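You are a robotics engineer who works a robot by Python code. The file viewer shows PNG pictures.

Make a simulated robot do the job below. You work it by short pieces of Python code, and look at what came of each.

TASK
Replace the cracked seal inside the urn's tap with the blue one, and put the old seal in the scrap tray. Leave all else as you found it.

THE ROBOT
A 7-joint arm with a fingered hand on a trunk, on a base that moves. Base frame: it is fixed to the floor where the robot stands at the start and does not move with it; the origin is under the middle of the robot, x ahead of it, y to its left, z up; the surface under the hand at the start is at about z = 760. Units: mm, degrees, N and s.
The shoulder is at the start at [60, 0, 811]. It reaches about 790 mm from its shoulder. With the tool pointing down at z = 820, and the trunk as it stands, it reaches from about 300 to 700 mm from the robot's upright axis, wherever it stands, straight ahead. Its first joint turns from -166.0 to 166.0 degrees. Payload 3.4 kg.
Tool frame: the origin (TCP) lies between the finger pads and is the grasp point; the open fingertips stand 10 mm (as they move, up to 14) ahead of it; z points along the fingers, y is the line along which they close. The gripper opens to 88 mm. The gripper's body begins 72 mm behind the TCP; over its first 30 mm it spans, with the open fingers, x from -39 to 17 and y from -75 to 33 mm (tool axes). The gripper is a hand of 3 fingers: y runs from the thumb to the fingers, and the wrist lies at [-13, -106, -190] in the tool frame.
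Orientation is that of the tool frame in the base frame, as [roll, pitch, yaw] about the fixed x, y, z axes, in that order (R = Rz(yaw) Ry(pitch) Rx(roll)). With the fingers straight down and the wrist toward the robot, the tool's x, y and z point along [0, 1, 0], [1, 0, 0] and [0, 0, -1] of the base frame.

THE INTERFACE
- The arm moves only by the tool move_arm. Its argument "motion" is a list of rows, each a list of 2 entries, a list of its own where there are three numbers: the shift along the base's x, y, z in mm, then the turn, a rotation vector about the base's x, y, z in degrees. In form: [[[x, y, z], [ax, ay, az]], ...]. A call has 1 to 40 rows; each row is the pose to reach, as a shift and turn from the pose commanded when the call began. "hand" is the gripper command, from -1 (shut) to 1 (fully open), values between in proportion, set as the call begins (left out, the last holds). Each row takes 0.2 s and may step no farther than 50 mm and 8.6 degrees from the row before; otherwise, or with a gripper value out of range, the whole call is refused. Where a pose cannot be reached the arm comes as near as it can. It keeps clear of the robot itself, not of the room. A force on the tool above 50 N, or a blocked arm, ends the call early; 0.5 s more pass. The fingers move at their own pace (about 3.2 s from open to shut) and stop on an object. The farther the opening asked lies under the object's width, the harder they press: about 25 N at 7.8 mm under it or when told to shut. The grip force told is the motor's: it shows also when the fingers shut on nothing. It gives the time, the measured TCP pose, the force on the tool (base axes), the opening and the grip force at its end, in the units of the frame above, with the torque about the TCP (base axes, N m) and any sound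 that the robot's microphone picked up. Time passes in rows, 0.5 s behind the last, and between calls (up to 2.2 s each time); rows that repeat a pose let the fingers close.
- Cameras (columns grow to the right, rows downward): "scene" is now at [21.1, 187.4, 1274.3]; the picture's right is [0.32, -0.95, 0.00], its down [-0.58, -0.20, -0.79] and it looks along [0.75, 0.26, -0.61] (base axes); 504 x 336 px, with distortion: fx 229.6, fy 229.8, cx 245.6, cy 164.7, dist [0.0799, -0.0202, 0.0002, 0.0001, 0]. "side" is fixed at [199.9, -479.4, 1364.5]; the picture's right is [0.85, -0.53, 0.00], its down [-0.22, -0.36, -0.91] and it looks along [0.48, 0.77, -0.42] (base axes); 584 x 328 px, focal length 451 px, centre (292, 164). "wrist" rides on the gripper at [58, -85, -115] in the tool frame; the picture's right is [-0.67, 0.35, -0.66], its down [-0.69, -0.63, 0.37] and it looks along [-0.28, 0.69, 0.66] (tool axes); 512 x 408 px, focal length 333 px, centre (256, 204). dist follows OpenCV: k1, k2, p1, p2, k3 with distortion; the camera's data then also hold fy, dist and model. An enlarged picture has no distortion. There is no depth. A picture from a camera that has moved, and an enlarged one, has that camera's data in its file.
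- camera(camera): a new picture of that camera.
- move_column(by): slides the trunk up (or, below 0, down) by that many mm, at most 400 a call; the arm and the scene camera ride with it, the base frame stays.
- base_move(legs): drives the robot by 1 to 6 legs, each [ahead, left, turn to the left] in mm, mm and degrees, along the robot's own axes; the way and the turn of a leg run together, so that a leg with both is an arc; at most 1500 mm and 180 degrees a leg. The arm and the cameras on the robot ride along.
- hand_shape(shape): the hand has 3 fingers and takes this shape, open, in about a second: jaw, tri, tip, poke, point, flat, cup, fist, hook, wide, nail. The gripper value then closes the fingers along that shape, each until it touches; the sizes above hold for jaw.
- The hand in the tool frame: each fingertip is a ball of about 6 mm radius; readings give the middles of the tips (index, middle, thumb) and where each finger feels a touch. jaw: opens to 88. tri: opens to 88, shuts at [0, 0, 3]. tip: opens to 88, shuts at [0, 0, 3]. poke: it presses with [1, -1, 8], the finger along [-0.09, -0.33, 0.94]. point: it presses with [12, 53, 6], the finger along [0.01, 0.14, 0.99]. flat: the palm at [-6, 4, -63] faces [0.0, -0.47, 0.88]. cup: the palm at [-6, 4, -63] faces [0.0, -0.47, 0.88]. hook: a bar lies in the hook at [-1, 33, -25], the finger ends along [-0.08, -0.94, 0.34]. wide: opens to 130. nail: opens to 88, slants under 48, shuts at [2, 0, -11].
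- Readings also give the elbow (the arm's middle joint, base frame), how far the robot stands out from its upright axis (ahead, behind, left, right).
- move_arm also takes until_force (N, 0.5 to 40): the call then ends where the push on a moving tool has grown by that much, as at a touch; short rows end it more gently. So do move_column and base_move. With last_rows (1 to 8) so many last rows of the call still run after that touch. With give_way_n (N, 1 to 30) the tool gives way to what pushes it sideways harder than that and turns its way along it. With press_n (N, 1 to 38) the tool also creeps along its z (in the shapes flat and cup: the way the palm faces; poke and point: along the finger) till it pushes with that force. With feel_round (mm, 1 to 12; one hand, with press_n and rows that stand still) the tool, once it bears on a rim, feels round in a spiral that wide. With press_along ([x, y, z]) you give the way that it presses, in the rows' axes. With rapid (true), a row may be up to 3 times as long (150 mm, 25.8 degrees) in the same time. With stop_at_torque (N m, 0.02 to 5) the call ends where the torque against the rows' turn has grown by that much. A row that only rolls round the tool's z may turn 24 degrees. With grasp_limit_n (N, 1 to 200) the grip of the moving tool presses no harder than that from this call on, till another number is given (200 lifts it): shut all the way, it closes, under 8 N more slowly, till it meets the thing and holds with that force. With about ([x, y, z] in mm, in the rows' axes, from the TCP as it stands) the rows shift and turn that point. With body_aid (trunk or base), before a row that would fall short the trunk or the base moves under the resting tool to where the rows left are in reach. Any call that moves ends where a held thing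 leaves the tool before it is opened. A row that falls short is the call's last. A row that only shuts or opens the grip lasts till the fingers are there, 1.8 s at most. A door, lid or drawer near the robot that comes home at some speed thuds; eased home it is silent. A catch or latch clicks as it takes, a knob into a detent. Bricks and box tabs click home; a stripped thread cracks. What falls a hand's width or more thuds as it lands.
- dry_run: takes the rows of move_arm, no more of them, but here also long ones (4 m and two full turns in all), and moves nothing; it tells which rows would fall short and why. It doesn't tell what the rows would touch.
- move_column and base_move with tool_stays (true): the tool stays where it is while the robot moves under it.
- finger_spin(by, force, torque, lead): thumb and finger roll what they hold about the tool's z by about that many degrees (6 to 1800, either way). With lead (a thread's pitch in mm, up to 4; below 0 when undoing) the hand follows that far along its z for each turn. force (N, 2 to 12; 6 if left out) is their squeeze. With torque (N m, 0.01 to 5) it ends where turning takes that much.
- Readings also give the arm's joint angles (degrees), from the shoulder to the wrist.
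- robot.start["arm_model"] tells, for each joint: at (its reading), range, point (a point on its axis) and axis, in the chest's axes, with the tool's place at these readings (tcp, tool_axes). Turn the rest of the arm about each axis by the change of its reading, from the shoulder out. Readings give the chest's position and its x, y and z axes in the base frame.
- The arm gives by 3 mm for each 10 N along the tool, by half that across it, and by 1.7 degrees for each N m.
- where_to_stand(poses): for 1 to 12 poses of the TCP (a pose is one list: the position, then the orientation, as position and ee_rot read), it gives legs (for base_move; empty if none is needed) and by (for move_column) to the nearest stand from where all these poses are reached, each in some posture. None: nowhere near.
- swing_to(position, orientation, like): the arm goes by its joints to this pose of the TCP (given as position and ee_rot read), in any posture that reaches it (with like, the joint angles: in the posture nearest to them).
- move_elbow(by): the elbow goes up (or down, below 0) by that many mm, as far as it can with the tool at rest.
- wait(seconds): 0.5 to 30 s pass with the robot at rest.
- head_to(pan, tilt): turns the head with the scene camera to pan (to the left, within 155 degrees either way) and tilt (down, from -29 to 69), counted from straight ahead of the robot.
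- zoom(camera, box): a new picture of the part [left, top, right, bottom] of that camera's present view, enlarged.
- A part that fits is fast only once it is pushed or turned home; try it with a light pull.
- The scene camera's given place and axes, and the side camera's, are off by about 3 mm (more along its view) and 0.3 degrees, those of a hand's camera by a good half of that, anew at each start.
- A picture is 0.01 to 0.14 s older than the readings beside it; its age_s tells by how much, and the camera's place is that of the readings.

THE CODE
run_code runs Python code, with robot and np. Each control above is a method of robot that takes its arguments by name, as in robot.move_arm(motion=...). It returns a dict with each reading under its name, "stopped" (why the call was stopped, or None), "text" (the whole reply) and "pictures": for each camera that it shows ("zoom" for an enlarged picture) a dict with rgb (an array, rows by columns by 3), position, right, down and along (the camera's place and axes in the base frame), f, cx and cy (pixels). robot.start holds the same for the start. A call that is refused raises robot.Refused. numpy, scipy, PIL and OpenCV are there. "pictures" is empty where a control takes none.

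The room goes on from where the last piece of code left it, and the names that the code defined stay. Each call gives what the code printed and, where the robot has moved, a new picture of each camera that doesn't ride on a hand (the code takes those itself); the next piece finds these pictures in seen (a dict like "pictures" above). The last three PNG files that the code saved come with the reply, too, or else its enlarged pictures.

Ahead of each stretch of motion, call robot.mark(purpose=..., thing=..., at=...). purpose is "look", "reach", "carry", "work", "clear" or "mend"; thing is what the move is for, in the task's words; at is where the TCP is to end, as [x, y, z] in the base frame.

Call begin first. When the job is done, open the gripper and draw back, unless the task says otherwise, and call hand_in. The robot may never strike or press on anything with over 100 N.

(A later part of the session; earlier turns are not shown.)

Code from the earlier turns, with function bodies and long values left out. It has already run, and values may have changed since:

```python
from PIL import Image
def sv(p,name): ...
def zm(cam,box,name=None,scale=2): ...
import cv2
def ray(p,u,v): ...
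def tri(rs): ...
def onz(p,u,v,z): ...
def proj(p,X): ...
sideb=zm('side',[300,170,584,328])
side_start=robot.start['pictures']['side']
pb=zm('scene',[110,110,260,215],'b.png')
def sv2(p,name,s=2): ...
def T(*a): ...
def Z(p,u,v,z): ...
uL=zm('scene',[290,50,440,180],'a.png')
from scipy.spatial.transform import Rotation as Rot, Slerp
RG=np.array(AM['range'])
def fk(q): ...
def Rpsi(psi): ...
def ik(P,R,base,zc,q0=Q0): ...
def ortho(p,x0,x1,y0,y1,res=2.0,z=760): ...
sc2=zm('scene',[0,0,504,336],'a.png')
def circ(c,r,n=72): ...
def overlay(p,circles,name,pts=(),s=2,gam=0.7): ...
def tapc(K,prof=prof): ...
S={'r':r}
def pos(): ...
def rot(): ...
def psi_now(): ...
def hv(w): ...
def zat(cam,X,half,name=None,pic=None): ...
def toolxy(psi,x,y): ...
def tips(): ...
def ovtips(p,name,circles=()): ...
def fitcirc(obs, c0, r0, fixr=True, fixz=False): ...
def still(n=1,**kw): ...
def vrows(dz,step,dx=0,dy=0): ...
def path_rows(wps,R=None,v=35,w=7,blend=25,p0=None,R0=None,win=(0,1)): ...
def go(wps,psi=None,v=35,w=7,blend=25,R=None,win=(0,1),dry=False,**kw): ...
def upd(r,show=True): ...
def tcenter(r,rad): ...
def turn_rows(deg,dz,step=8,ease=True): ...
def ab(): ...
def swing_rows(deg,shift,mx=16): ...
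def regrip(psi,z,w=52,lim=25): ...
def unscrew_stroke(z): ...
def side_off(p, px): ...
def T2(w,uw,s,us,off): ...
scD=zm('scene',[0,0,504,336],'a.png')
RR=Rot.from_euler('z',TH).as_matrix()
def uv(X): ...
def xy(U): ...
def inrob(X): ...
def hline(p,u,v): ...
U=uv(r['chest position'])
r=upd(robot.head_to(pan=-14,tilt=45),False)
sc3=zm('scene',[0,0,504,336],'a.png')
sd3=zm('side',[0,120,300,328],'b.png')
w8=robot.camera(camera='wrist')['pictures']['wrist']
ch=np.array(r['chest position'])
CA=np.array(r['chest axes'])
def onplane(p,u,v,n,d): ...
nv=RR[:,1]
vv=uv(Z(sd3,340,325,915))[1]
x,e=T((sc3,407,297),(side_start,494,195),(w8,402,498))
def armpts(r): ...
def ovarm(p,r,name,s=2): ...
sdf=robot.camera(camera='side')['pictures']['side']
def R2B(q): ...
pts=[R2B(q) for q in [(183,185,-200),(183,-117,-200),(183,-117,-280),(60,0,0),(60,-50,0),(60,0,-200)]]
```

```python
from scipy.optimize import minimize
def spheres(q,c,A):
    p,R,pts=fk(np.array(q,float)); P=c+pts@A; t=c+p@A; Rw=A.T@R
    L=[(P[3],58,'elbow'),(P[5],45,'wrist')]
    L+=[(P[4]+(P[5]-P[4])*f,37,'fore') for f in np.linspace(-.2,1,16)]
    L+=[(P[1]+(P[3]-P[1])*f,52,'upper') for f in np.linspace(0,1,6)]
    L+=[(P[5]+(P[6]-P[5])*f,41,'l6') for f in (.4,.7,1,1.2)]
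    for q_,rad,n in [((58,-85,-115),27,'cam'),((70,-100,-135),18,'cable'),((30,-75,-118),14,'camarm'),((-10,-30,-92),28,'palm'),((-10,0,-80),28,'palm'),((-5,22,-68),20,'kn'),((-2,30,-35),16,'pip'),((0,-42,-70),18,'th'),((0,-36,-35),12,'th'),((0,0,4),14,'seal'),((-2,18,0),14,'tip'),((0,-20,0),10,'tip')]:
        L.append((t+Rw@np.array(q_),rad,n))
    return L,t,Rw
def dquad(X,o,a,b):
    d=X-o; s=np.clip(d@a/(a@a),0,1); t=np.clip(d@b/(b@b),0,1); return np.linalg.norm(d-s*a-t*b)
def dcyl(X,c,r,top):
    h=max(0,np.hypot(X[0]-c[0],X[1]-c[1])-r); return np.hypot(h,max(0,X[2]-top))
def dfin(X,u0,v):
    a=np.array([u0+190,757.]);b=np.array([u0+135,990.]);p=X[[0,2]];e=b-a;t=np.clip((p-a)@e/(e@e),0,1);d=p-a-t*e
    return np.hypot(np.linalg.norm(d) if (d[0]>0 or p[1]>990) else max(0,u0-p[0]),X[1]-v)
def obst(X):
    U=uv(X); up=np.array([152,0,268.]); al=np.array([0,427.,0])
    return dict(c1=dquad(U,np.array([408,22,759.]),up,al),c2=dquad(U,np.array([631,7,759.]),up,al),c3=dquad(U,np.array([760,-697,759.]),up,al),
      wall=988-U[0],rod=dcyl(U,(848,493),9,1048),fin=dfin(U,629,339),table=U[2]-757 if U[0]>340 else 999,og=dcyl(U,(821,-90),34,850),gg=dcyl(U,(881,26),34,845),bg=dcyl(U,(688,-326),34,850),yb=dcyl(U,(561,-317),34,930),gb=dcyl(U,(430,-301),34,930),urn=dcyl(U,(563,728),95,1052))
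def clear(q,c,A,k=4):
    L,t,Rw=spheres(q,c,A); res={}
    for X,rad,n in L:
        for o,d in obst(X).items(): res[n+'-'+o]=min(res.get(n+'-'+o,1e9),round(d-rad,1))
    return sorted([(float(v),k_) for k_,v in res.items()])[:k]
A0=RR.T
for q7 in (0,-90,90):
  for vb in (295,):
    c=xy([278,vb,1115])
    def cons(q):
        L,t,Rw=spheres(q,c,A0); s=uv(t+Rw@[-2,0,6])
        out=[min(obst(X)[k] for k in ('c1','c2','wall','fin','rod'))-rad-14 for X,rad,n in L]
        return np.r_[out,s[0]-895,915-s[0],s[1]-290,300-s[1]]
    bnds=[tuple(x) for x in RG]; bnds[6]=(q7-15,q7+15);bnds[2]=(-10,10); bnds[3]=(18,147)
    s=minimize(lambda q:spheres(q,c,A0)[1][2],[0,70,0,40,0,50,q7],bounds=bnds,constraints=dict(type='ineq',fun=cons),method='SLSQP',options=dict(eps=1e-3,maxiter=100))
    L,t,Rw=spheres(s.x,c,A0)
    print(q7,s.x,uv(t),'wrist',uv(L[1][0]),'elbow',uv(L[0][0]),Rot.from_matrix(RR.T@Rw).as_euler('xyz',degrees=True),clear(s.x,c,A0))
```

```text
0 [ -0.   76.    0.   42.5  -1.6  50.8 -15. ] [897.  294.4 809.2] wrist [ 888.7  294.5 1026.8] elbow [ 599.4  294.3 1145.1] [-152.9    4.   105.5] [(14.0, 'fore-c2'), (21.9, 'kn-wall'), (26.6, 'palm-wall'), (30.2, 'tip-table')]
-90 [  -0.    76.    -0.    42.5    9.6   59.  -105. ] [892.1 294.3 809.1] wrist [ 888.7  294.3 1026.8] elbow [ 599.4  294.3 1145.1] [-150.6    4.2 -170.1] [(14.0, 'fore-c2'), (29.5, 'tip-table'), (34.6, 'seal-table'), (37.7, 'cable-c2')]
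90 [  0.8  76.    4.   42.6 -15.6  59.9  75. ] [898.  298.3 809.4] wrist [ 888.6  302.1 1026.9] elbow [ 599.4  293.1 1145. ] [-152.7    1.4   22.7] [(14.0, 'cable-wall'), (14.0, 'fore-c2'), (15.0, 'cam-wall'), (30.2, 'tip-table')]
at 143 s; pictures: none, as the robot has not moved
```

```python
robot.mark(purpose='carry',thing="cracked seal to the scrap tray",at=list(xy([898,296,813])))
r=upd(robot.base_move(legs=[[136,0,0]]))
ch=np.array(r['chest position']);CA=np.array(r['chest axes']); print(uv(ch),r['robot x, y, heading'])
qn=np.array(r['joint angles']); L,t,Rw=spheres(qn,ch,CA); print('fk err',t-pos())
qm=np.array([0,48,0,48,0,62,-25.]); qe=np.array([0,75.5,0,42.5,0,51,-25.])
for f in np.linspace(0,1,5):
    for a,b in ((qn,qm),):
        q=a+(b-a)*f; print(uv(spheres(q,ch,CA)[1]),clear(q,ch,CA,2))
for f in np.linspace(0,1,7):
    q=qm+(qe-qm)*f; L,t,Rw=spheres(q,ch,CA); print(uv(t),Rot.from_matrix(RR.T@Rw).as_euler('xyz',degrees=True),clear(q,ch,CA,3))
zm('side',[0,120,300,328],'b.png');
```

```text
t:144.9 | position:[659.4, 548.0, 1284.3] | ee_rot:[-179.7, 0.1, 118.4] | ft_force:[-0.7, 0.4, -0.9] | ft_torque:[-0.01, -0.01, 0.0] | width:18.8 | grasp_force:10.3 | fingertips:[[5.3, 12.4, 2.5], [-8.6, 14.3, 2.4], [-0.4, -17.5, 1.8]] | joint angles:[15.2, -2.8, 30.8, 80.4, 3.3, 65.3, -3.2] {'touch': [[2.7, 10.5, 3.1], [-7.3, 9.9, 2.6], [-2.6, -12.6, 2.4]]}
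[ 278.1  293.4 1114.8] [226.0, 334.0, 9.5]
fk err [ 0.2  0.1 -0. ]
[ 739.5  434.3 1284.3] [(184.1, 'upper-c1'), (203.4, 'pip-wall')]
[ 799.4  395.3 1252.4] [(142.0, 'pip-wall'), (143.0, 'kn-wall')]
[ 851.9  357.2 1198.2] [(87.0, 'kn-wall'), (87.7, 'pip-wall')]
[ 892.1  322.8 1129.1] [(43.3, 'kn-wall'), (46.0, 'pip-wall')]
[ 918.2  293.8 1053.5] [(14.1, 'kn-wall'), (18.9, 'pip-wall')]
[ 918.2  293.8 1053.5] [-163.1    9.1  113.6] [(14.1, 'kn-wall'), (18.9, 'pip-wall'), (21.4, 'palm-wall')]
[ 922.   293.9 1014.2] [-161.4    8.3  113.8] [(8.4, 'kn-wall'), (14.3, 'pip-wall'), (15.1, 'palm-wall')]
[923.1 293.9 974.4] [-159.7    7.6  114.1] [(5.5, 'kn-wall'), (11.6, 'palm-wall'), (12.5, 'pip-wall')]
[921.3 293.9 934.2] [-158.     6.9  114.3] [(5.5, 'kn-wall'), (10.9, 'palm-wall'), (13.6, 'pip-wall')]
[916.7 293.9 893.9] [-156.3    6.1  114.5] [(8.4, 'kn-wall'), (13.2, 'palm-wall'), (17.6, 'pip-wall')]
[909.2 293.9 853.7] [-154.6    5.4  114.6] [(14.2, 'kn-wall'), (18.3, 'palm-wall'), (24.4, 'pip-wall')]
[898.8 293.8 813.7] [-153.     4.6  114.8] [(17.3, 'fore-c2'), (22.9, 'kn-wall'), (26.4, 'palm-wall')]
at 145 s; pictures: scene, side, b.png
```

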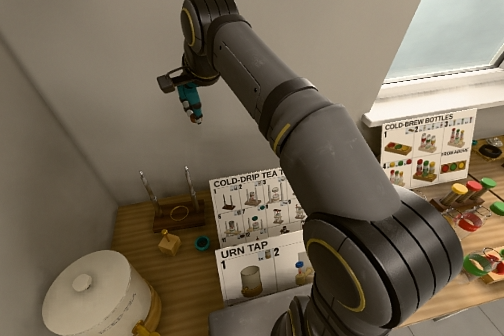

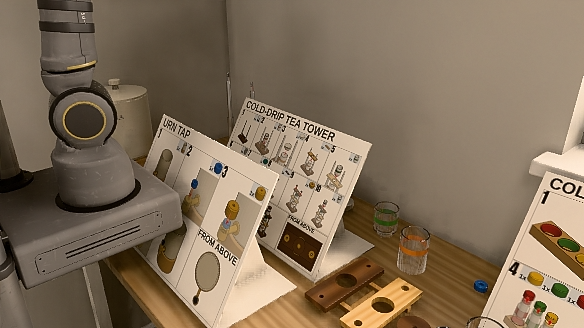

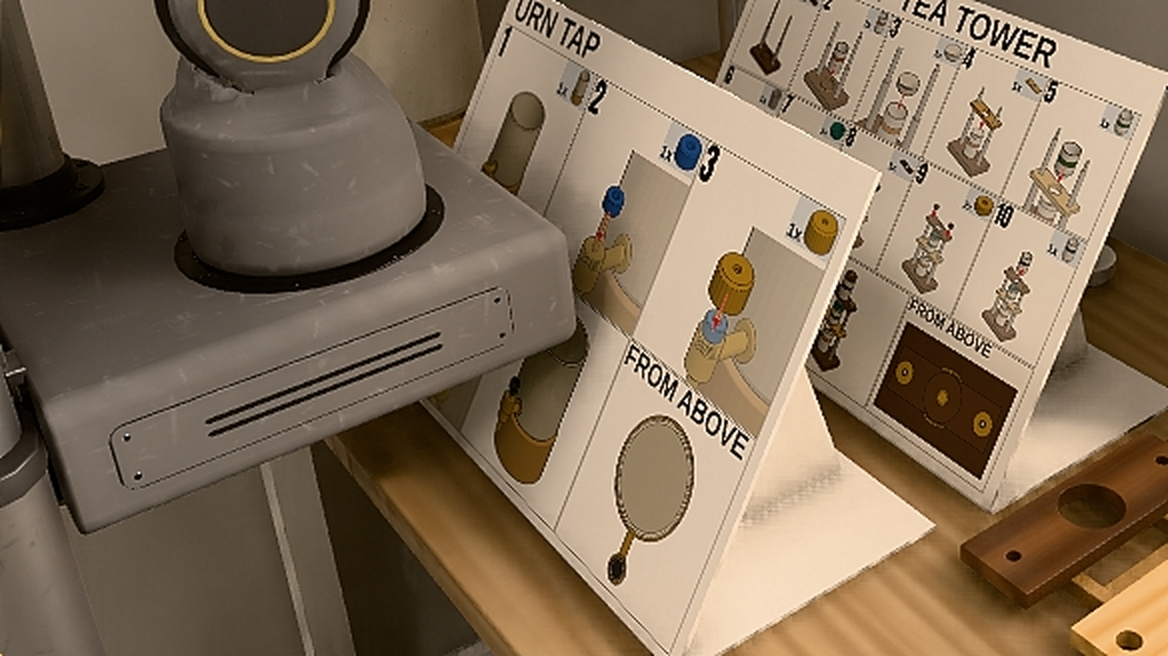

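```python
def Rroom(e): return RR@Rot.from_euler('xyz',e,degrees=True).as_matrix()
def simrows(rows,k=2,every=2):
    r=S['r']; c=np.array(r['chest position']);A=np.array(r['chest axes']); q=np.array(r['joint angles'],float)
    hd=np.degrees(np.arctan2(A[0,1],A[0,0])); worst=(1e9,)
    for i,(s,rv) in enumerate(rows):
        P=pos()+s; R=(Rot.from_rotvec(np.radians(rv))*rot()).as_matrix()
        q,e,_=ik(P,R,(c[0],c[1],hd),c[2],q)
        cl=clear(q,c,A,k)
        if i%every==0 or i==len(rows)-1: print(i,uv(P),q,round(e,1),cl)
rows=path_rows([xy([868,296,1150]),xy([884,296,960])],Rroom([-159,7,114]),v=32,blend=90,win=(0,0.8))
simrows(rows); print(robot.dry_run(motion=rows)['text'])
r=upd(robot.move_arm(motion=rows))
def rep():
    r=S['r']; c=np.array(r['chest position']);A=np.array(r['chest axes'])
    print('tcp',uv(pos()),'chest',uv(c),'elbow',uv(r['elbow']),clear(r['joint angles'],c,A))
rep()
w9=robot.camera(camera='wrist')['pictures']['wrist']; overlay(w9,[],'a.png')
zm('side',[170,20,430,200],'b.png');
```

```text
0 [ 746.1  426.9 1277.2] [15.5 -1.4 30.5 80.2  2.9 65.1 -4.4] 0.0 [(184.1, 'upper-c1'), (196.4, 'pip-wall')]
2 [ 776.7  394.  1245.2] [16.6  5.6 29.2 78.1  0.1 64.6 -8.5] 0.0 [(164.2, 'pip-wall'), (164.6, 'kn-wall')]
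4 [ 810.8  357.5 1209.7] [ 16.8  14.8  27.5  73.   -3.9  65.1 -12.4] 0.0 [(127.1, 'kn-wall'), (128.6, 'pip-wall')]
6 [ 842.6  323.9 1169.8] [ 16.   24.7  25.5  66.4  -8.1  66.  -15.7] 0.0 [(92.0, 'kn-wall'), (95.3, 'pip-wall')]
8 [ 865.2  302.5 1117.5] [ 14.6  33.2  23.4  62.7 -11.8  64.8 -17.5] 0.0 [(66.2, 'kn-wall'), (71.4, 'pip-wall')]
10 [ 875.8  296.  1057.7] [ 12.4  40.   21.3  62.4 -15.2  61.7 -17.4] 0.0 [(52.7, 'kn-wall'), (58.7, 'palm-wall')]
12 [880.9 296.  996.6] [ 11.5  44.8  19.8  65.6 -17.1  54.6 -16.2] 0.0 [(46.8, 'kn-wall'), (52.6, 'palm-wall')]
14 [884. 296. 960.] [ 11.1  48.2  18.9  66.8 -18.   50.  -15.5] 0.0 [(43.7, 'kn-wall'), (45.3, 'cam-c2')]
every row is in reach
fingertips at the last pose, as now bent (base frame): [[830.0, 445.0, 952.0], [839.0, 434.0, 953.0], [809.0, 427.0, 964.0]]
t:148.4 | position:[823.3, 432.9, 961.5] | ee_rot:[-159.0, 7.1, 123.2] | ft_force:[0.3, -0.2, 0.1] | ft_torque:[0.03, -0.02, 0.0] | width:17.7 | grasp_force:9.6 | fingertips:[[5.1, 14.0, 3.1], [-8.6, 14.3, 2.4], [0.2, -16.5, 3.5]] | joint angles:[10.7, 47.7, 17.9, 67.3, -16.9, 49.7, -16.0] {'touch': [[2.3, 11.9, 2.6], [-7.8, 11.0, 3.1], [-0.9, -13.6, 2.2]], "joints allow a turn about the tool's z of": [90.0, -40.0]}
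tcp [882.4 294.2 961.5] chest [ 278.2  293.2 1114.8] elbow [ 548.6  265.2 1266.3] [(44.6, 'kn-wall'), (45.1, 'cam-c2'), (50.4, 'palm-wall'), (52.1, 'pip-wall')]
at 148 s; pictures: scene, side, a.png, b.png
```

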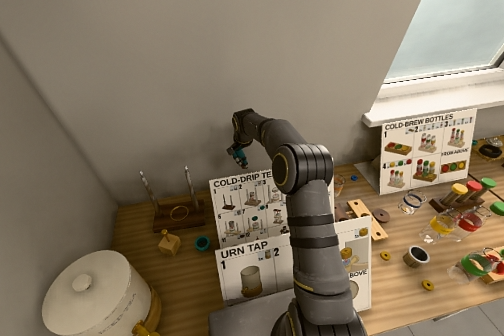

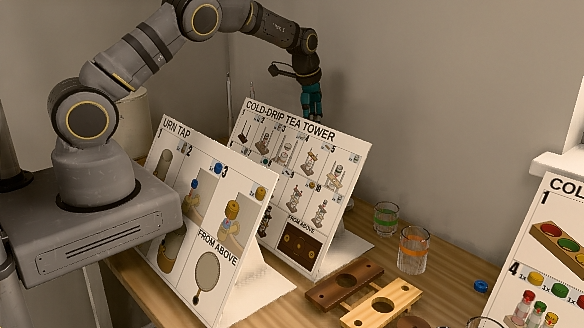

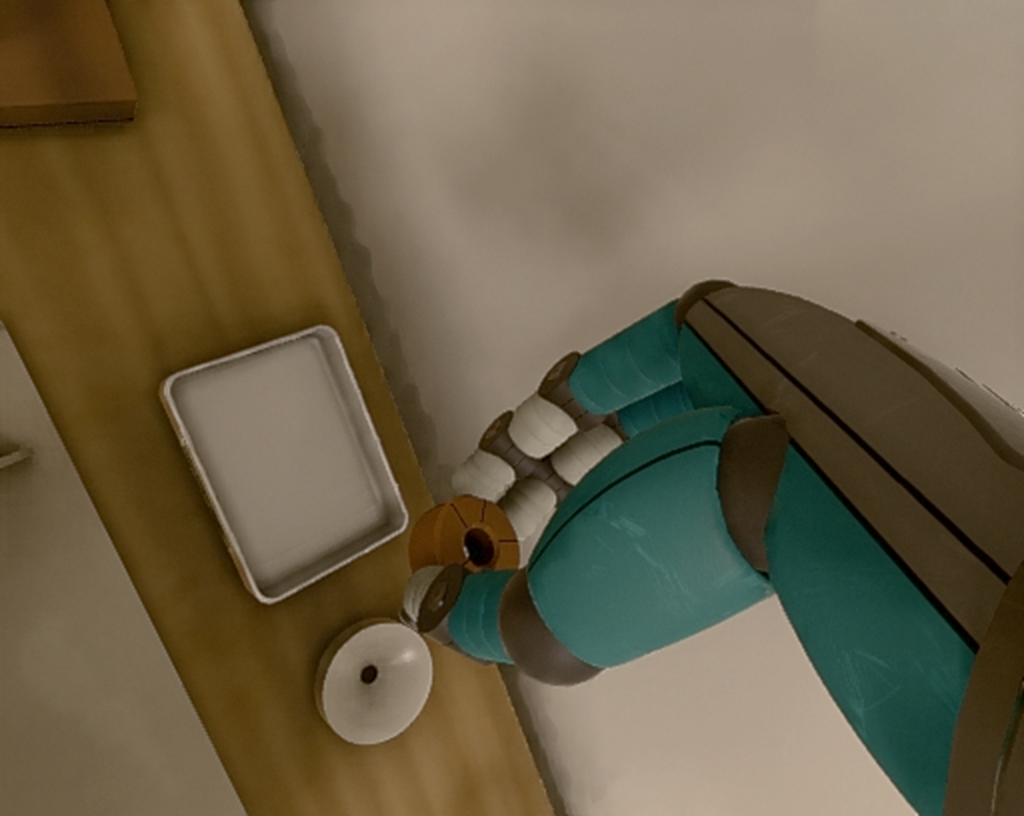

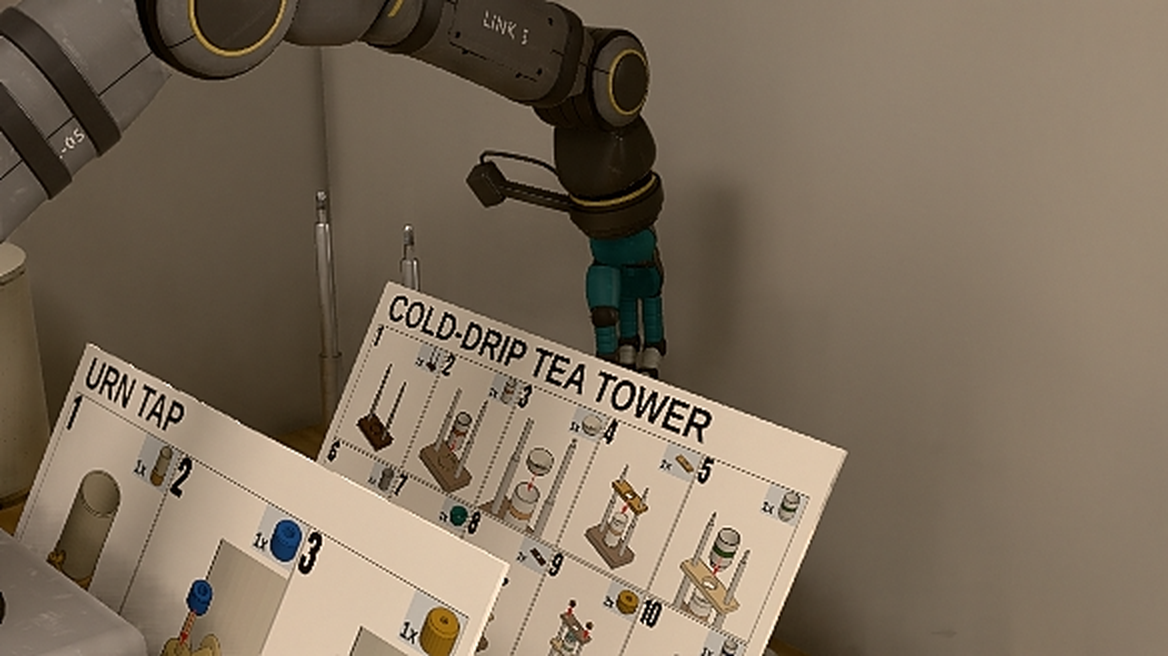

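```python
for u,v in [(157,378),(332,321),(410,526),(262,607)]: print(uv(Z(w9,u,v,779)))
print('table back',uv(Z(w9,240,0,757)),uv(Z(w9,555,812,757)),'fin',uv(Z(w9,30,453,759)))
sd4=zm('side',[170,20,430,200])
def ovsph(p,name,q=None,s=2):
    r=S['r']; c=np.array(r['chest position']);A=np.array(r['chest axes'])
    im=overlay(p,[],None)
    for X,rad,n in spheres(r['joint angles'] if q is None else q,c,A)[0]:
        d=(X-p['position']);d/=np.linalg.norm(d);a=np.cross(d,[0,0,1.]);a/=np.linalg.norm(a);b=np.cross(d,a)
        for th in np.linspace(0,6.28,50):
            u=proj(p,X+rad*(a*np.cos(th)+b*np.sin(th)))*s; cv2.circle(im,(int(u[0]),int(u[1])),1,(0,255,0),-1)
    Image.fromarray(im).save(name)
ovsph(sd4,'a.png')
rows=path_rows([xy([896,296,900]),xy([898,298,845])],Rroom([-154,5,114]),v=22,blend=30)
simrows(rows,3,1)
sc4=zm('scene',[310,140,450,240],'b.png')
```

```text
[859.2 355.8 779. ]
[939.6 354.9 779. ]
[937.9 245.5 779. ]
[859.4 246.3 779. ]
table back [965.  513.3 757. ] [965.1  30.1 757. ] fin [807.9 344.3 759. ]
0 [884.3 294.4 953. ] [ 10.3  49.   17.6  66.4 -17.2  49.7 -16. ] 0.0 [(40.1, 'cam-c2'), (43.0, 'kn-wall'), (48.7, 'palm-wall')]
1 [888.1 294.9 935.9] [  9.7  52.2  17.2  64.  -17.5  49.7 -15.9] 0.0 [(31.4, 'cam-c2'), (38.5, 'kn-wall'), (43.9, 'palm-wall')]
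2 [892.5 295.6 914.5] [  8.8  56.4  16.7  60.5 -17.8  49.9 -16. ] 0.0 [(26.3, 'cam-c2'), (33.0, 'kn-wall'), (38.1, 'palm-wall')]
3 [895.6 296.3 892.9] [  8.1  60.5  16.3  57.  -18.1  50.2 -16.1] 0.0 [(28.0, 'cam-c2'), (29.0, 'kn-wall'), (31.2, 'cable-c2')]
4 [897.  297.  871.2] [  7.4  64.6  16.   53.6 -18.3  50.4 -16.3] 0.0 [(26.6, 'kn-wall'), (30.4, 'cable-c2'), (31.0, 'palm-wall')]
5 [897.7 297.7 853.7] [  6.8  67.9  15.8  50.7 -18.4  50.7 -16.4] 0.0 [(25.2, 'kn-wall'), (29.3, 'palm-wall'), (35.5, 'cable-c2')]
6 [898. 298. 845.] [  6.5  69.7  15.7  49.  -18.5  51.  -16.6] 0.0 [(24.5, 'kn-wall'), (28.5, 'palm-wall'), (35.2, 'pip-wall')]
at 148 s; pictures: a.png, b.png
```

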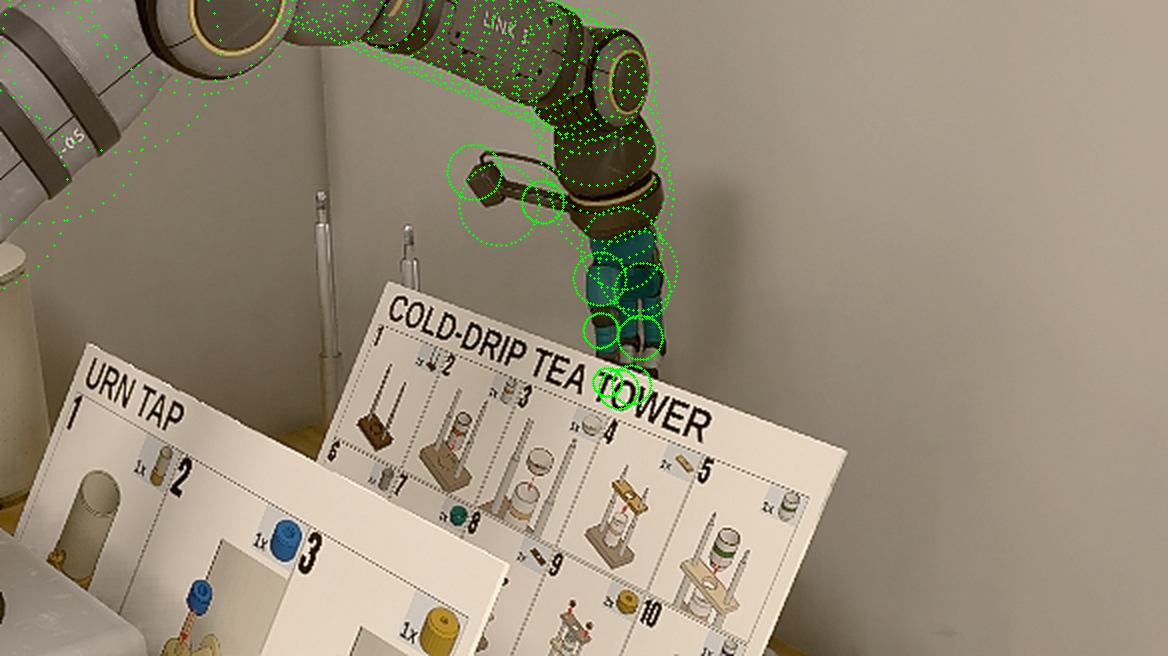

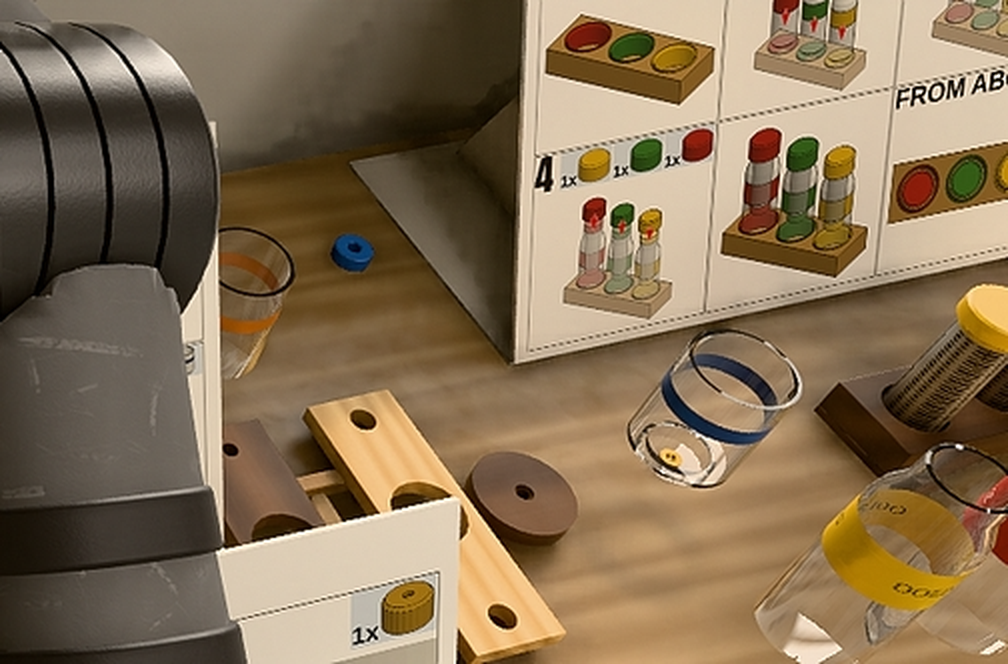

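```python
rows=path_rows([xy([896,297,900]),xy([900,300,822])],Rroom([-153,4.6,114]),v=20,blend=30)
simrows(rows,3,3)
r=upd(robot.move_arm(motion=rows)); rep()
w10=robot.camera(camera='wrist')['pictures']['wrist']; overlay(w10,[],'a.png')
sd5=zm('side',[230,60,370,150],'b.png'); ovsph(sd5,'c.png')
```

```text
0 [884.1 294.5 954.1] [ 10.4  48.8  17.7  66.6 -17.1  49.7 -15.9] 0.0 [(40.8, 'cam-c2'), (43.3, 'kn-wall'), (49.0, 'palm-wall')]
3 [894.5 296.9 901.8] [  8.3  58.9  16.5  58.4 -18.   50.1 -15.9] 0.0 [(26.5, 'cam-c2'), (30.5, 'kn-wall'), (33.6, 'cable-c2')]
6 [898.8 299.1 844.8] [  6.3  70.   15.6  48.4 -18.5  51.3 -16.5] 0.0 [(23.7, 'kn-wall'), (27.6, 'palm-wall'), (34.4, 'pip-wall')]
8 [900. 300. 822.] [  5.4  75.3  15.5  42.7 -18.5  52.6 -17.1] 0.0 [(21.5, 'kn-wall'), (22.8, 'fore-c2'), (25.1, 'palm-wall')]
t:150.6 | position:[840.1, 443.6, 820.0] | ee_rot:[-153.1, 4.8, 123.3] | ft_force:[-0.5, 0.1, -0.3] | ft_torque:[-0.01, 0.0, -0.02] | width:17.7 | grasp_force:9.8 | fingertips:[[5.1, 14.0, 3.1], [-8.6, 14.3, 2.4], [0.2, -16.5, 3.5]] | joint angles:[4.8, 75.9, 14.9, 41.8, -18.0, 52.5, -17.2] {'touch': [[2.8, 11.0, 3.3], [-7.6, 11.2, 2.5], [-1.3, -12.5, 2.1]], "joints allow a turn about the tool's z of": [60.0, -10.0]}
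tcp [900.7 302.  820. ] chest [ 278.5  293.3 1114.9] elbow [ 602.   280.2 1146.1] [(19.8, 'kn-wall'), (21.7, 'fore-c2'), (23.5, 'palm-wall'), (31.0, 'pip-wall')]
at 151 s; pictures: scene, side, a.png, b.png, c.png
```

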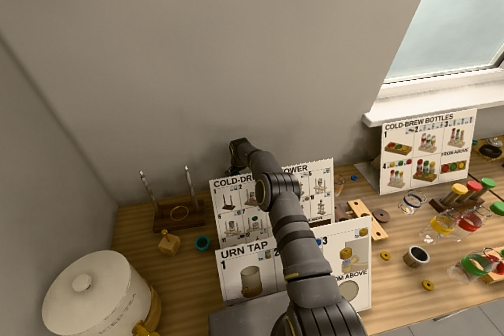

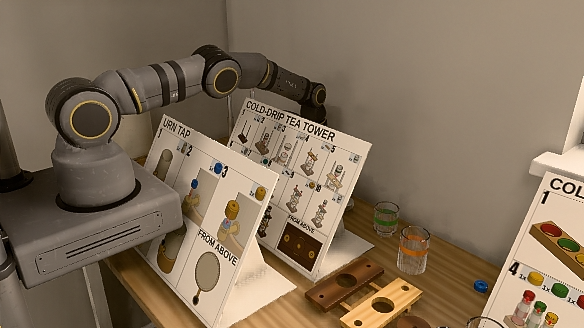

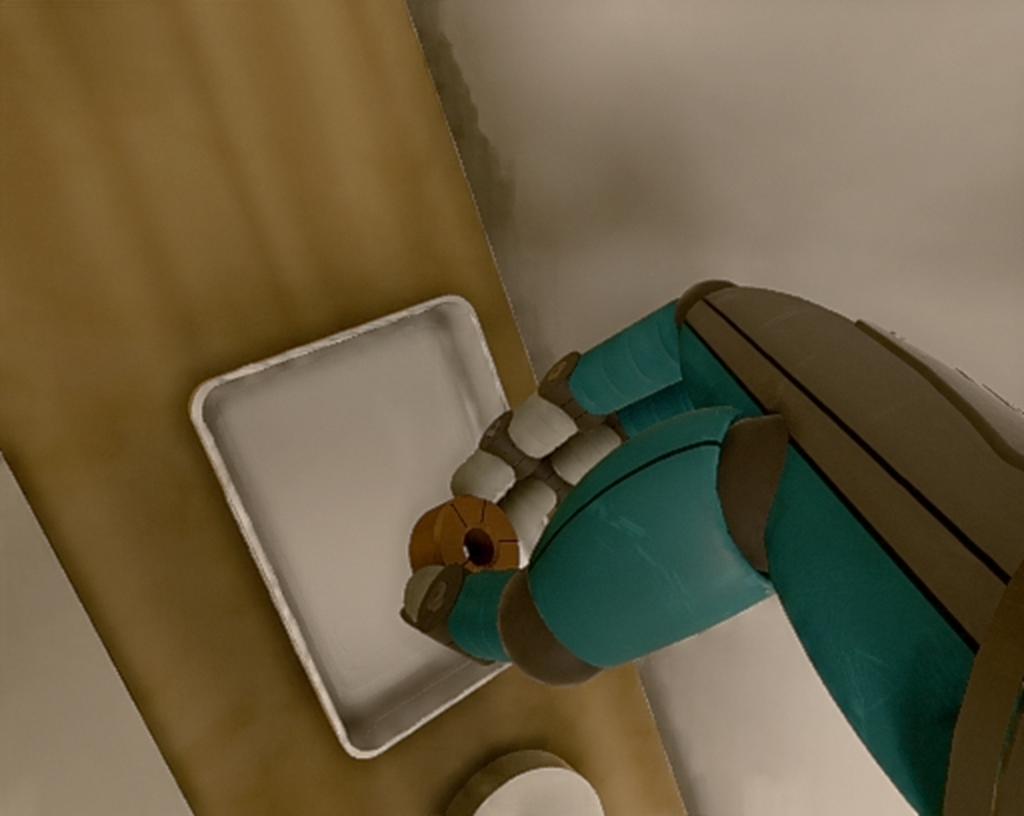

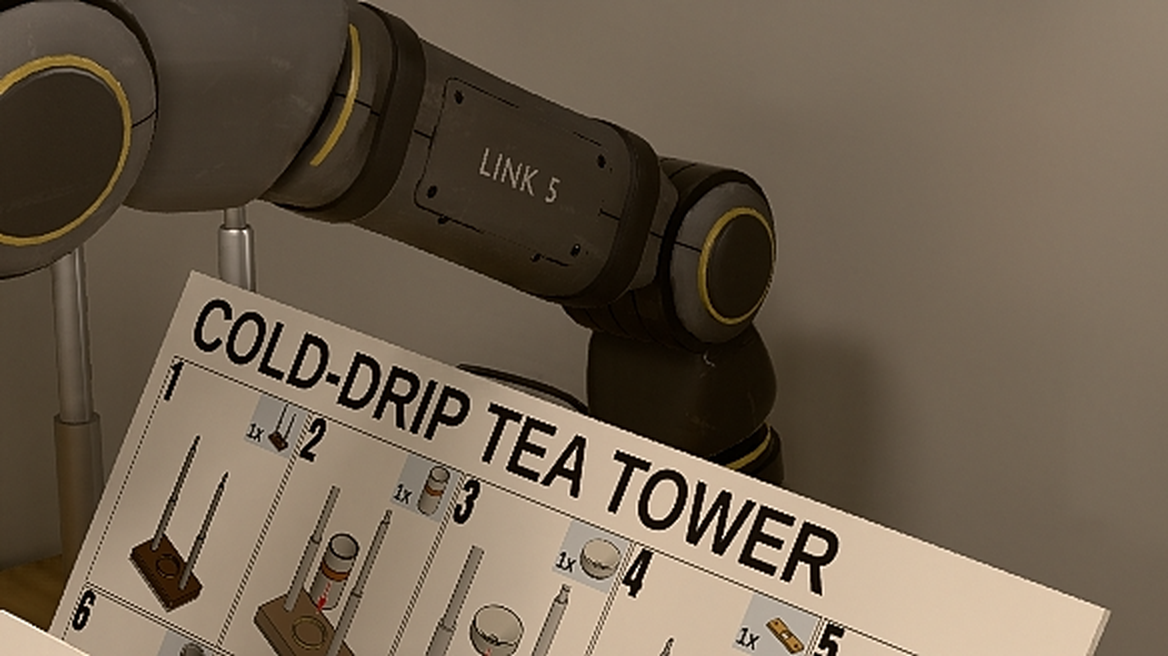

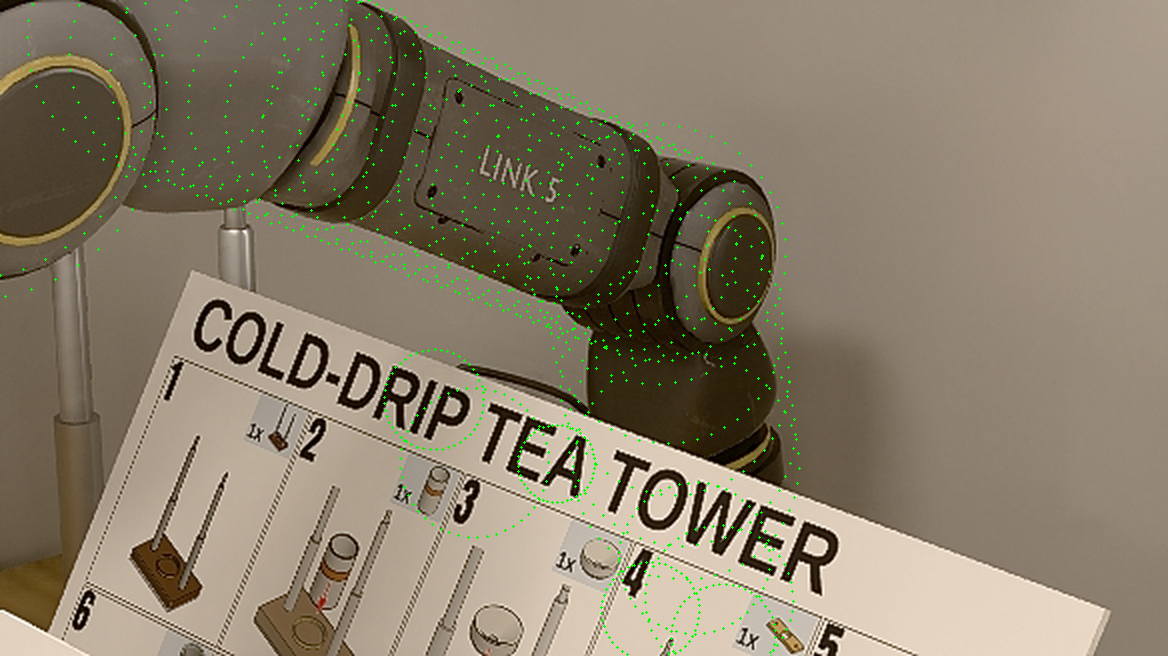

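```python
rows=path_rows([xy([895,302,798.5])],None,v=8)
simrows(rows,3,3)
r=upd(robot.move_arm(motion=rows,until_force=3)); rep()
zm('side',[230,60,370,150],'b.png')
if not r['stopped']:
    robot.mark(purpose='clear',thing="cracked seal",at=list(pos()))
    r=still(1,hand=hv(38))
w11=robot.camera(camera='wrist')['pictures']['wrist']; overlay(w11,[],'a.png');
```

```text
0 [900.1 302.  817.5] [  4.9  75.7  14.8  42.8 -18.1  51.8 -16.9] 0.0 [(19.4, 'fore-c2'), (21.7, 'kn-wall'), (25.3, 'palm-wall')]
3 [895.7 302.  801. ] [  5.   76.7  14.5  44.1 -18.3  49.5 -16.5] 0.0 [(6.8, 'fore-c2'), (21.9, 'tip-table'), (26.1, 'kn-wall')]
4 [895.  302.  798.5] [  5.   76.9  14.4  44.3 -18.3  49.2 -16.5] 0.0 [(4.8, 'fore-c2'), (19.4, 'tip-table'), (23.8, 'seal-table')]
t:152.1 | position:[834.4, 442.9, 799.8] | ee_rot:[-152.7, 4.6, 123.3] | ft_force:[0.9, 0.7, -0.4] | ft_torque:[-0.02, 0.01, 0.0] | width:17.7 | grasp_force:9.9 | fingertips:[[5.1, 14.0, 3.1], [-8.6, 14.3, 2.4], [0.2, -16.5, 3.5]] | joint angles:[4.9, 77.6, 14.5, 42.7, -18.0, 50.3, -17.0] {'touch': [[3.0, 11.1, 2.0], [-7.8, 11.5, 3.1], [-0.5, -13.1, 2.1]], "joints allow a turn about the tool's z of": [60.0, -10.0]}
tcp [895.  302.2 799.8] chest [ 278.4  293.3 1114.8] elbow [ 600.3  281.6 1138.8] [(5.0, 'fore-c2'), (20.2, 'tip-table'), (24.7, 'seal-table'), (25.6, 'kn-wall')]
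t:153.5 | position:[834.4, 442.9, 799.9] | ee_rot:[-152.7, 4.6, 123.3] | ft_force:[-0.5, -0.2, 0.6] | ft_torque:[-0.05, 0.02, -0.01] | width:35.7 | grasp_force:0.1 | fingertips:[[4.7, 24.3, 3.9], [-9.3, 25.1, 2.9], [0.0, -25.9, 3.2]] | joint angles:[4.9, 77.6, 14.5, 42.7, -18.0, 50.3, -17.0] {'mean force': [0.02, -0.03, 0.17], "joints allow a turn about the tool's z of": [60.0, -10.0]}
at 154 s; pictures: scene, side, b.png, a.png
```

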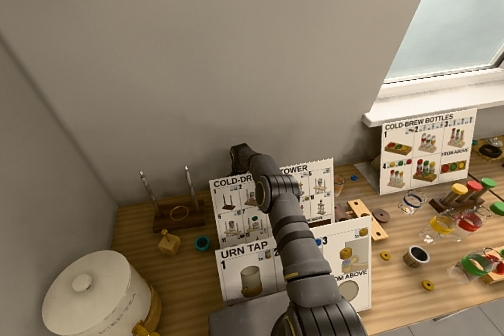

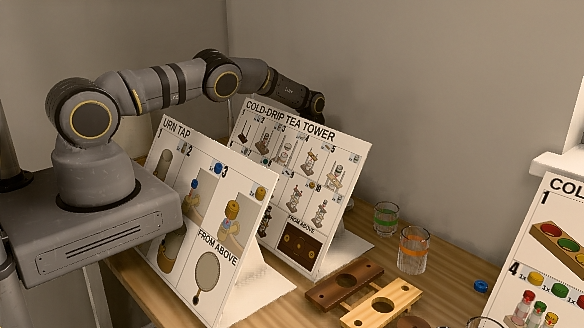

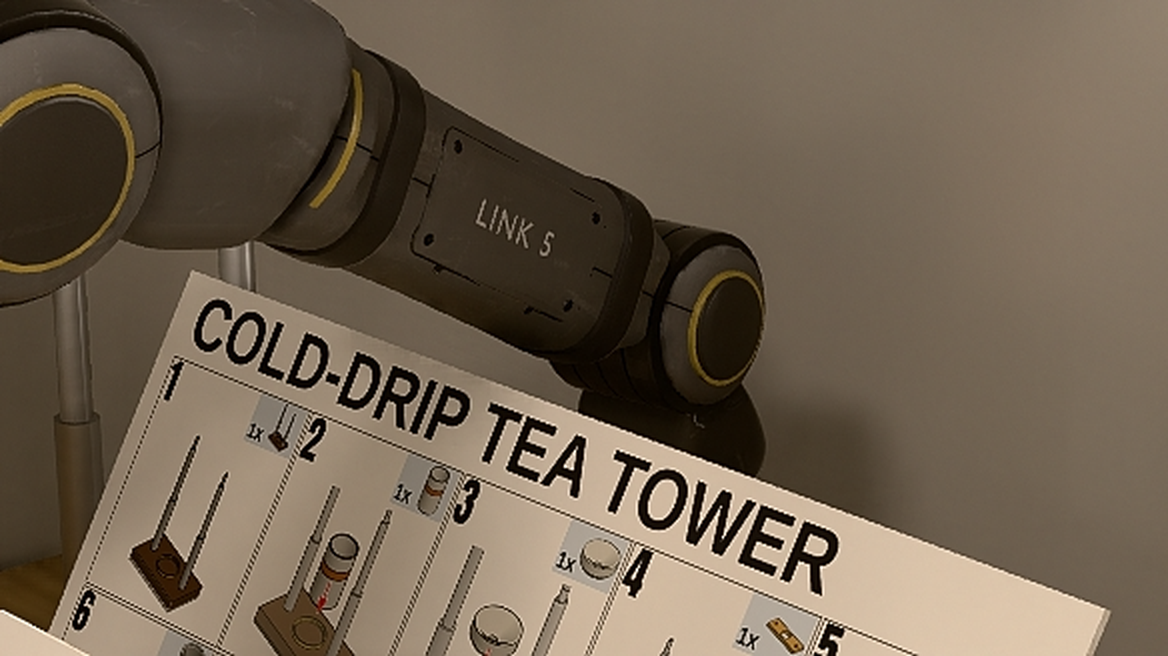

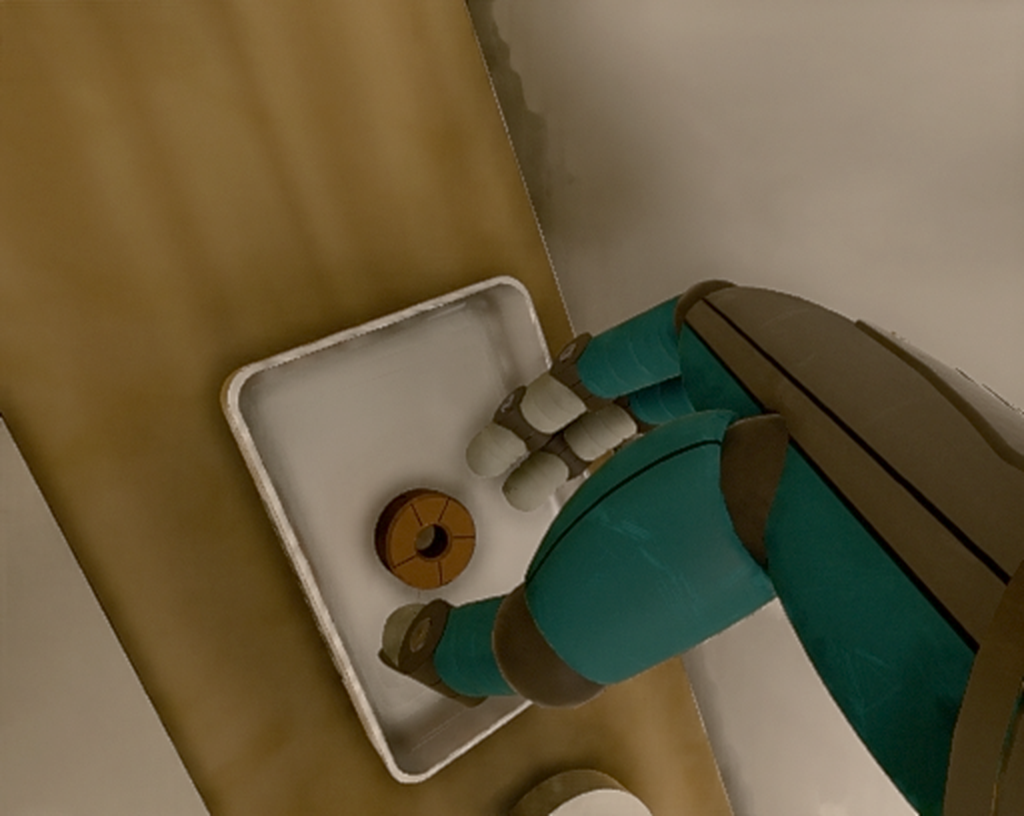

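```python
print('blue',uv(Z(sc4,353,247,768)),uv(Z(sideb,744,475,768)),uv(Z(pb,343,165,768)),'c3BL',uv(Z(sc4,514,363,759)),'foot',uv(Z(sc4,350,161,759)))
robot.mark(purpose='clear',thing="scrap tray",at=list(xy([852,210,1105])))
rows=path_rows([xy([893,298,900]),xy([876,292,1075]),xy([852,210,1105])],Rroom([180,0,75]),v=30,blend=50,win=(0.42,1))
simrows(rows,3,1)
print(robot.dry_run(motion=rows)['text'])
c=xy([258,-110,1115])
for ps in (0,-10,-15,-20,-30):
    q,e,_=ik(xy([866,-221,769]),Rroom([180,0,90+ps]),(c[0],c[1],9.3),1115,np.array([15,70,10,70,-10,10,10.]))
    print(ps,q,round(e,1),clear(q,c,A0,6))
```

```text
blue [ 876.9 -227.6  768. ] [ 873.4 -218.   768. ] [ 882.7 -226.4  768. ] c3BL [ 766.5 -280.6  759. ] foot [ 960.8 -281.   759. ]
0 [894.8 301.7 811.4] [  5.1  75.3  14.5  44.8 -18.   50.7 -16.6] 0.0 [(14.8, 'fore-c2'), (26.5, 'kn-wall'), (30.0, 'palm-wall')]
1 [894.3 300.8 834.4] [  5.6  71.6  14.8  47.4 -17.7  51.9 -16.6] 0.0 [(27.0, 'kn-wall'), (30.5, 'palm-wall'), (32.8, 'fore-c2')]
2 [893.7 299.6 863.1] [  6.2  67.4  15.2  49.5 -17.4  53.9 -16.7] 0.0 [(27.6, 'kn-wall'), (31.1, 'palm-wall'), (34.4, 'cable-c2')]
3 [892.5 298.4 891.8] [  6.6  63.7  15.6  51.  -17.   56.3 -16.8] 0.0 [(28.8, 'kn-wall'), (32.3, 'palm-wall'), (33.5, 'cam-c2')]
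4 [890.7 297.3 920.5] [  7.1  60.2  16.1  51.8 -16.6  58.9 -17.1] 0.0 [(30.6, 'kn-wall'), (34.1, 'palm-wall'), (38.7, 'cam-c2')]
5 [888.2 296.3 949.1] [  7.5  57.1  16.5  52.1 -16.2  61.8 -17.4] 0.0 [(33.1, 'kn-wall'), (36.5, 'palm-wall'), (44.5, 'pip-wall')]
6 [885.4 295.3 977.7] [  8.6  49.7  16.   59.7 -15.1  57.7 -12.1] 0.0 [(37.7, 'kn-wall'), (43.3, 'palm-wall'), (47.2, 'pip-wall')]
7 [ 882.7  294.4 1006.4] [  9.2  43.1  15.2  65.6 -14.2  54.5  -6.8] 0.0 [(43.1, 'kn-wall'), (50.4, 'pip-wall'), (50.6, 'palm-wall')]
8 [ 879.8  293.1 1034.9] [  9.3  37.2  14.2  70.4 -13.6  51.9  -1.5] 0.0 [(49.1, 'kn-wall'), (54.3, 'pip-wall'), (58.5, 'palm-wall')]
9 [ 875.4  285.4 1062. ] [  9.9  31.4  13.   74.8 -13.   49.4   3.2] 0.0 [(57.3, 'kn-wall'), (60.1, 'pip-wall'), (68.2, 'palm-wall')]
10 [ 868.7  266.5 1082.2] [ 11.6  25.9  11.7  79.9 -12.1  45.9   6.5] 0.0 [(68.3, 'kn-wall'), (68.8, 'pip-wall'), (77.7, 'tip-c2')]
11 [ 861.1  241.3 1093.6] [ 13.8  21.2  10.1  85.4 -11.   41.4   9. ] 0.0 [(78.9, 'pip-wall'), (79.6, 'tip-c2'), (80.6, 'kn-wall')]
12 [ 855.   220.4 1101.2] [ 15.5  18.    8.7  89.3 -10.2  37.8  10.9] 0.0 [(81.2, 'tip-c2'), (86.5, 'seal-c2'), (87.2, 'pip-wall')]
13 [ 852.  210. 1105.] [16.3 16.5  8.  91.  -9.9 36.1 11.9] 0.0 [(82.4, 'tip-c2'), (87.1, 'seal-c2'), (91.5, 'pip-wall')]
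every row is in reach
fingertips at the last pose, as now bent (base frame): [[831.0, 348.0, 1100.0], [831.0, 334.0, 1101.0], [781.0, 348.0, 1101.0]]
0 [ 27.5  66.9  16.5  79.3 -22.7   0.4  -3. ] 0.0 [(-6.0, 'seal-table'), (-2.0, 'tip-table'), (1.2, 'l6-c3'), (14.1, 'palm-c3'), (31.0, 'pip-table'), (32.8, 'cam-og')]
-10 [ 15.3  64.6   2.6  81.1 -12.1  -2.7   7.3] 0.0 [(-6.0, 'seal-table'), (-2.0, 'tip-table'), (10.4, 'l6-c3'), (18.7, 'palm-c3'), (19.5, 'cam-og'), (31.0, 'pip-table')]
-15 [ 9.3 64.4 -3.9 81.5 -6.4 -2.9 11.7] 0.0 [(-6.0, 'seal-table'), (-2.0, 'tip-table'), (14.3, 'cam-og'), (14.9, 'l6-c3'), (21.3, 'palm-c3'), (31.0, 'pip-table')]
-20 [  3.5  64.9 -10.1  81.6  -1.2  -2.2  16.4] 0.0 [(-6.0, 'seal-table'), (-2.0, 'tip-table'), (10.5, 'cam-og'), (19.3, 'l6-c3'), (23.9, 'palm-c3'), (31.0, 'pip-table')]
-30 [ -7.2  67.6 -21.8  80.6   6.    1.4  28.4] 0.0 [(-6.0, 'seal-table'), (-2.0, 'tip-table'), (7.3, 'cam-og'), (27.8, 'l6-c3'), (29.3, 'palm-c3'), (31.0, 'pip-table')]
at 154 s; pictures: scene, side
```

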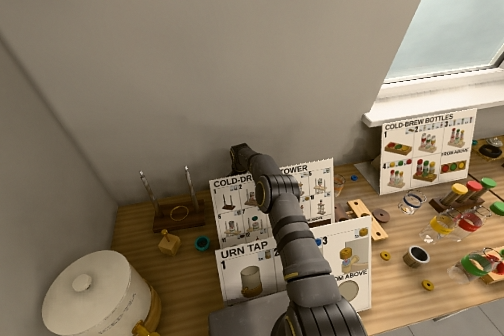

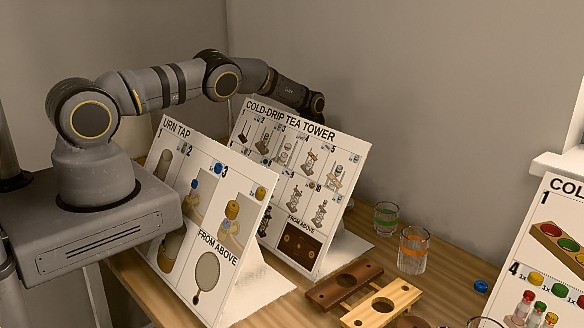

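```python
r=upd(robot.move_arm(motion=rows)); rep()
robot.mark(purpose='reach',thing="blue seal",at=list(xy([875,-223,769])))
r=upd(robot.base_move(legs=[[-65,-400,0]])); rep(); print(r['robot x, y, heading'])
w12=robot.camera(camera='wrist')['pictures']['wrist']; overlay(w12,[],'a.png');
sc5=zm('scene',[0,0,504,336],'b.png')
sd6=zat('side',xy([875,-223,765]),60,'c.png')
```

```text
t:156.7 | position:[807.5, 345.6, 1104.7] | ee_rot:[179.6, -0.3, 84.2] | ft_force:[0.5, 0.3, 0.2] | ft_torque:[0.0, 0.01, 0.0] | width:36.6 | grasp_force:0.0 | fingertips:[[4.7, 24.3, 3.9], [-9.3, 25.1, 2.9], [0.0, -25.9, 3.2]] | joint angles:[18.1, 16.9, 10.3, 90.8, -11.0, 35.8, 12.9] {"joints allow a turn about the tool's z of": [90.0, -90.0]}
tcp [ 852.7  210.6 1104.7] chest [ 277.8  293.1 1114.7] elbow [ 441.5  265.5 1355. ] [(82.9, 'tip-c2'), (88.0, 'seal-c2'), (90.1, 'pip-wall'), (94.8, 'kn-wall')]
t:159.6 | position:[810.2, -65.9, 1104.0] | ee_rot:[179.7, -0.1, 84.4] | ft_force:[0.1, 0.0, -0.2] | ft_torque:[0.02, 0.04, -0.03] | width:36.6 | grasp_force:0.2 | fingertips:[[4.7, 24.3, 3.9], [-9.3, 25.1, 2.9], [0.0, -25.9, 3.2]] | joint angles:[18.1, 16.9, 10.3, 90.8, -11.1, 35.9, 12.8] {}
tcp [ 788.9 -196.  1104. ] chest [ 213.5 -113.8 1116. ] elbow [ 378.2 -141.6 1353.7] [(134.4, 'tip-c3'), (145.4, 'pip-c3'), (147.9, 'seal-c3'), (154.6, 'pip-wall')]
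[230.6, -78.9, 9.5]
at 160 s; pictures: scene, side, a.png, b.png, c.png
```

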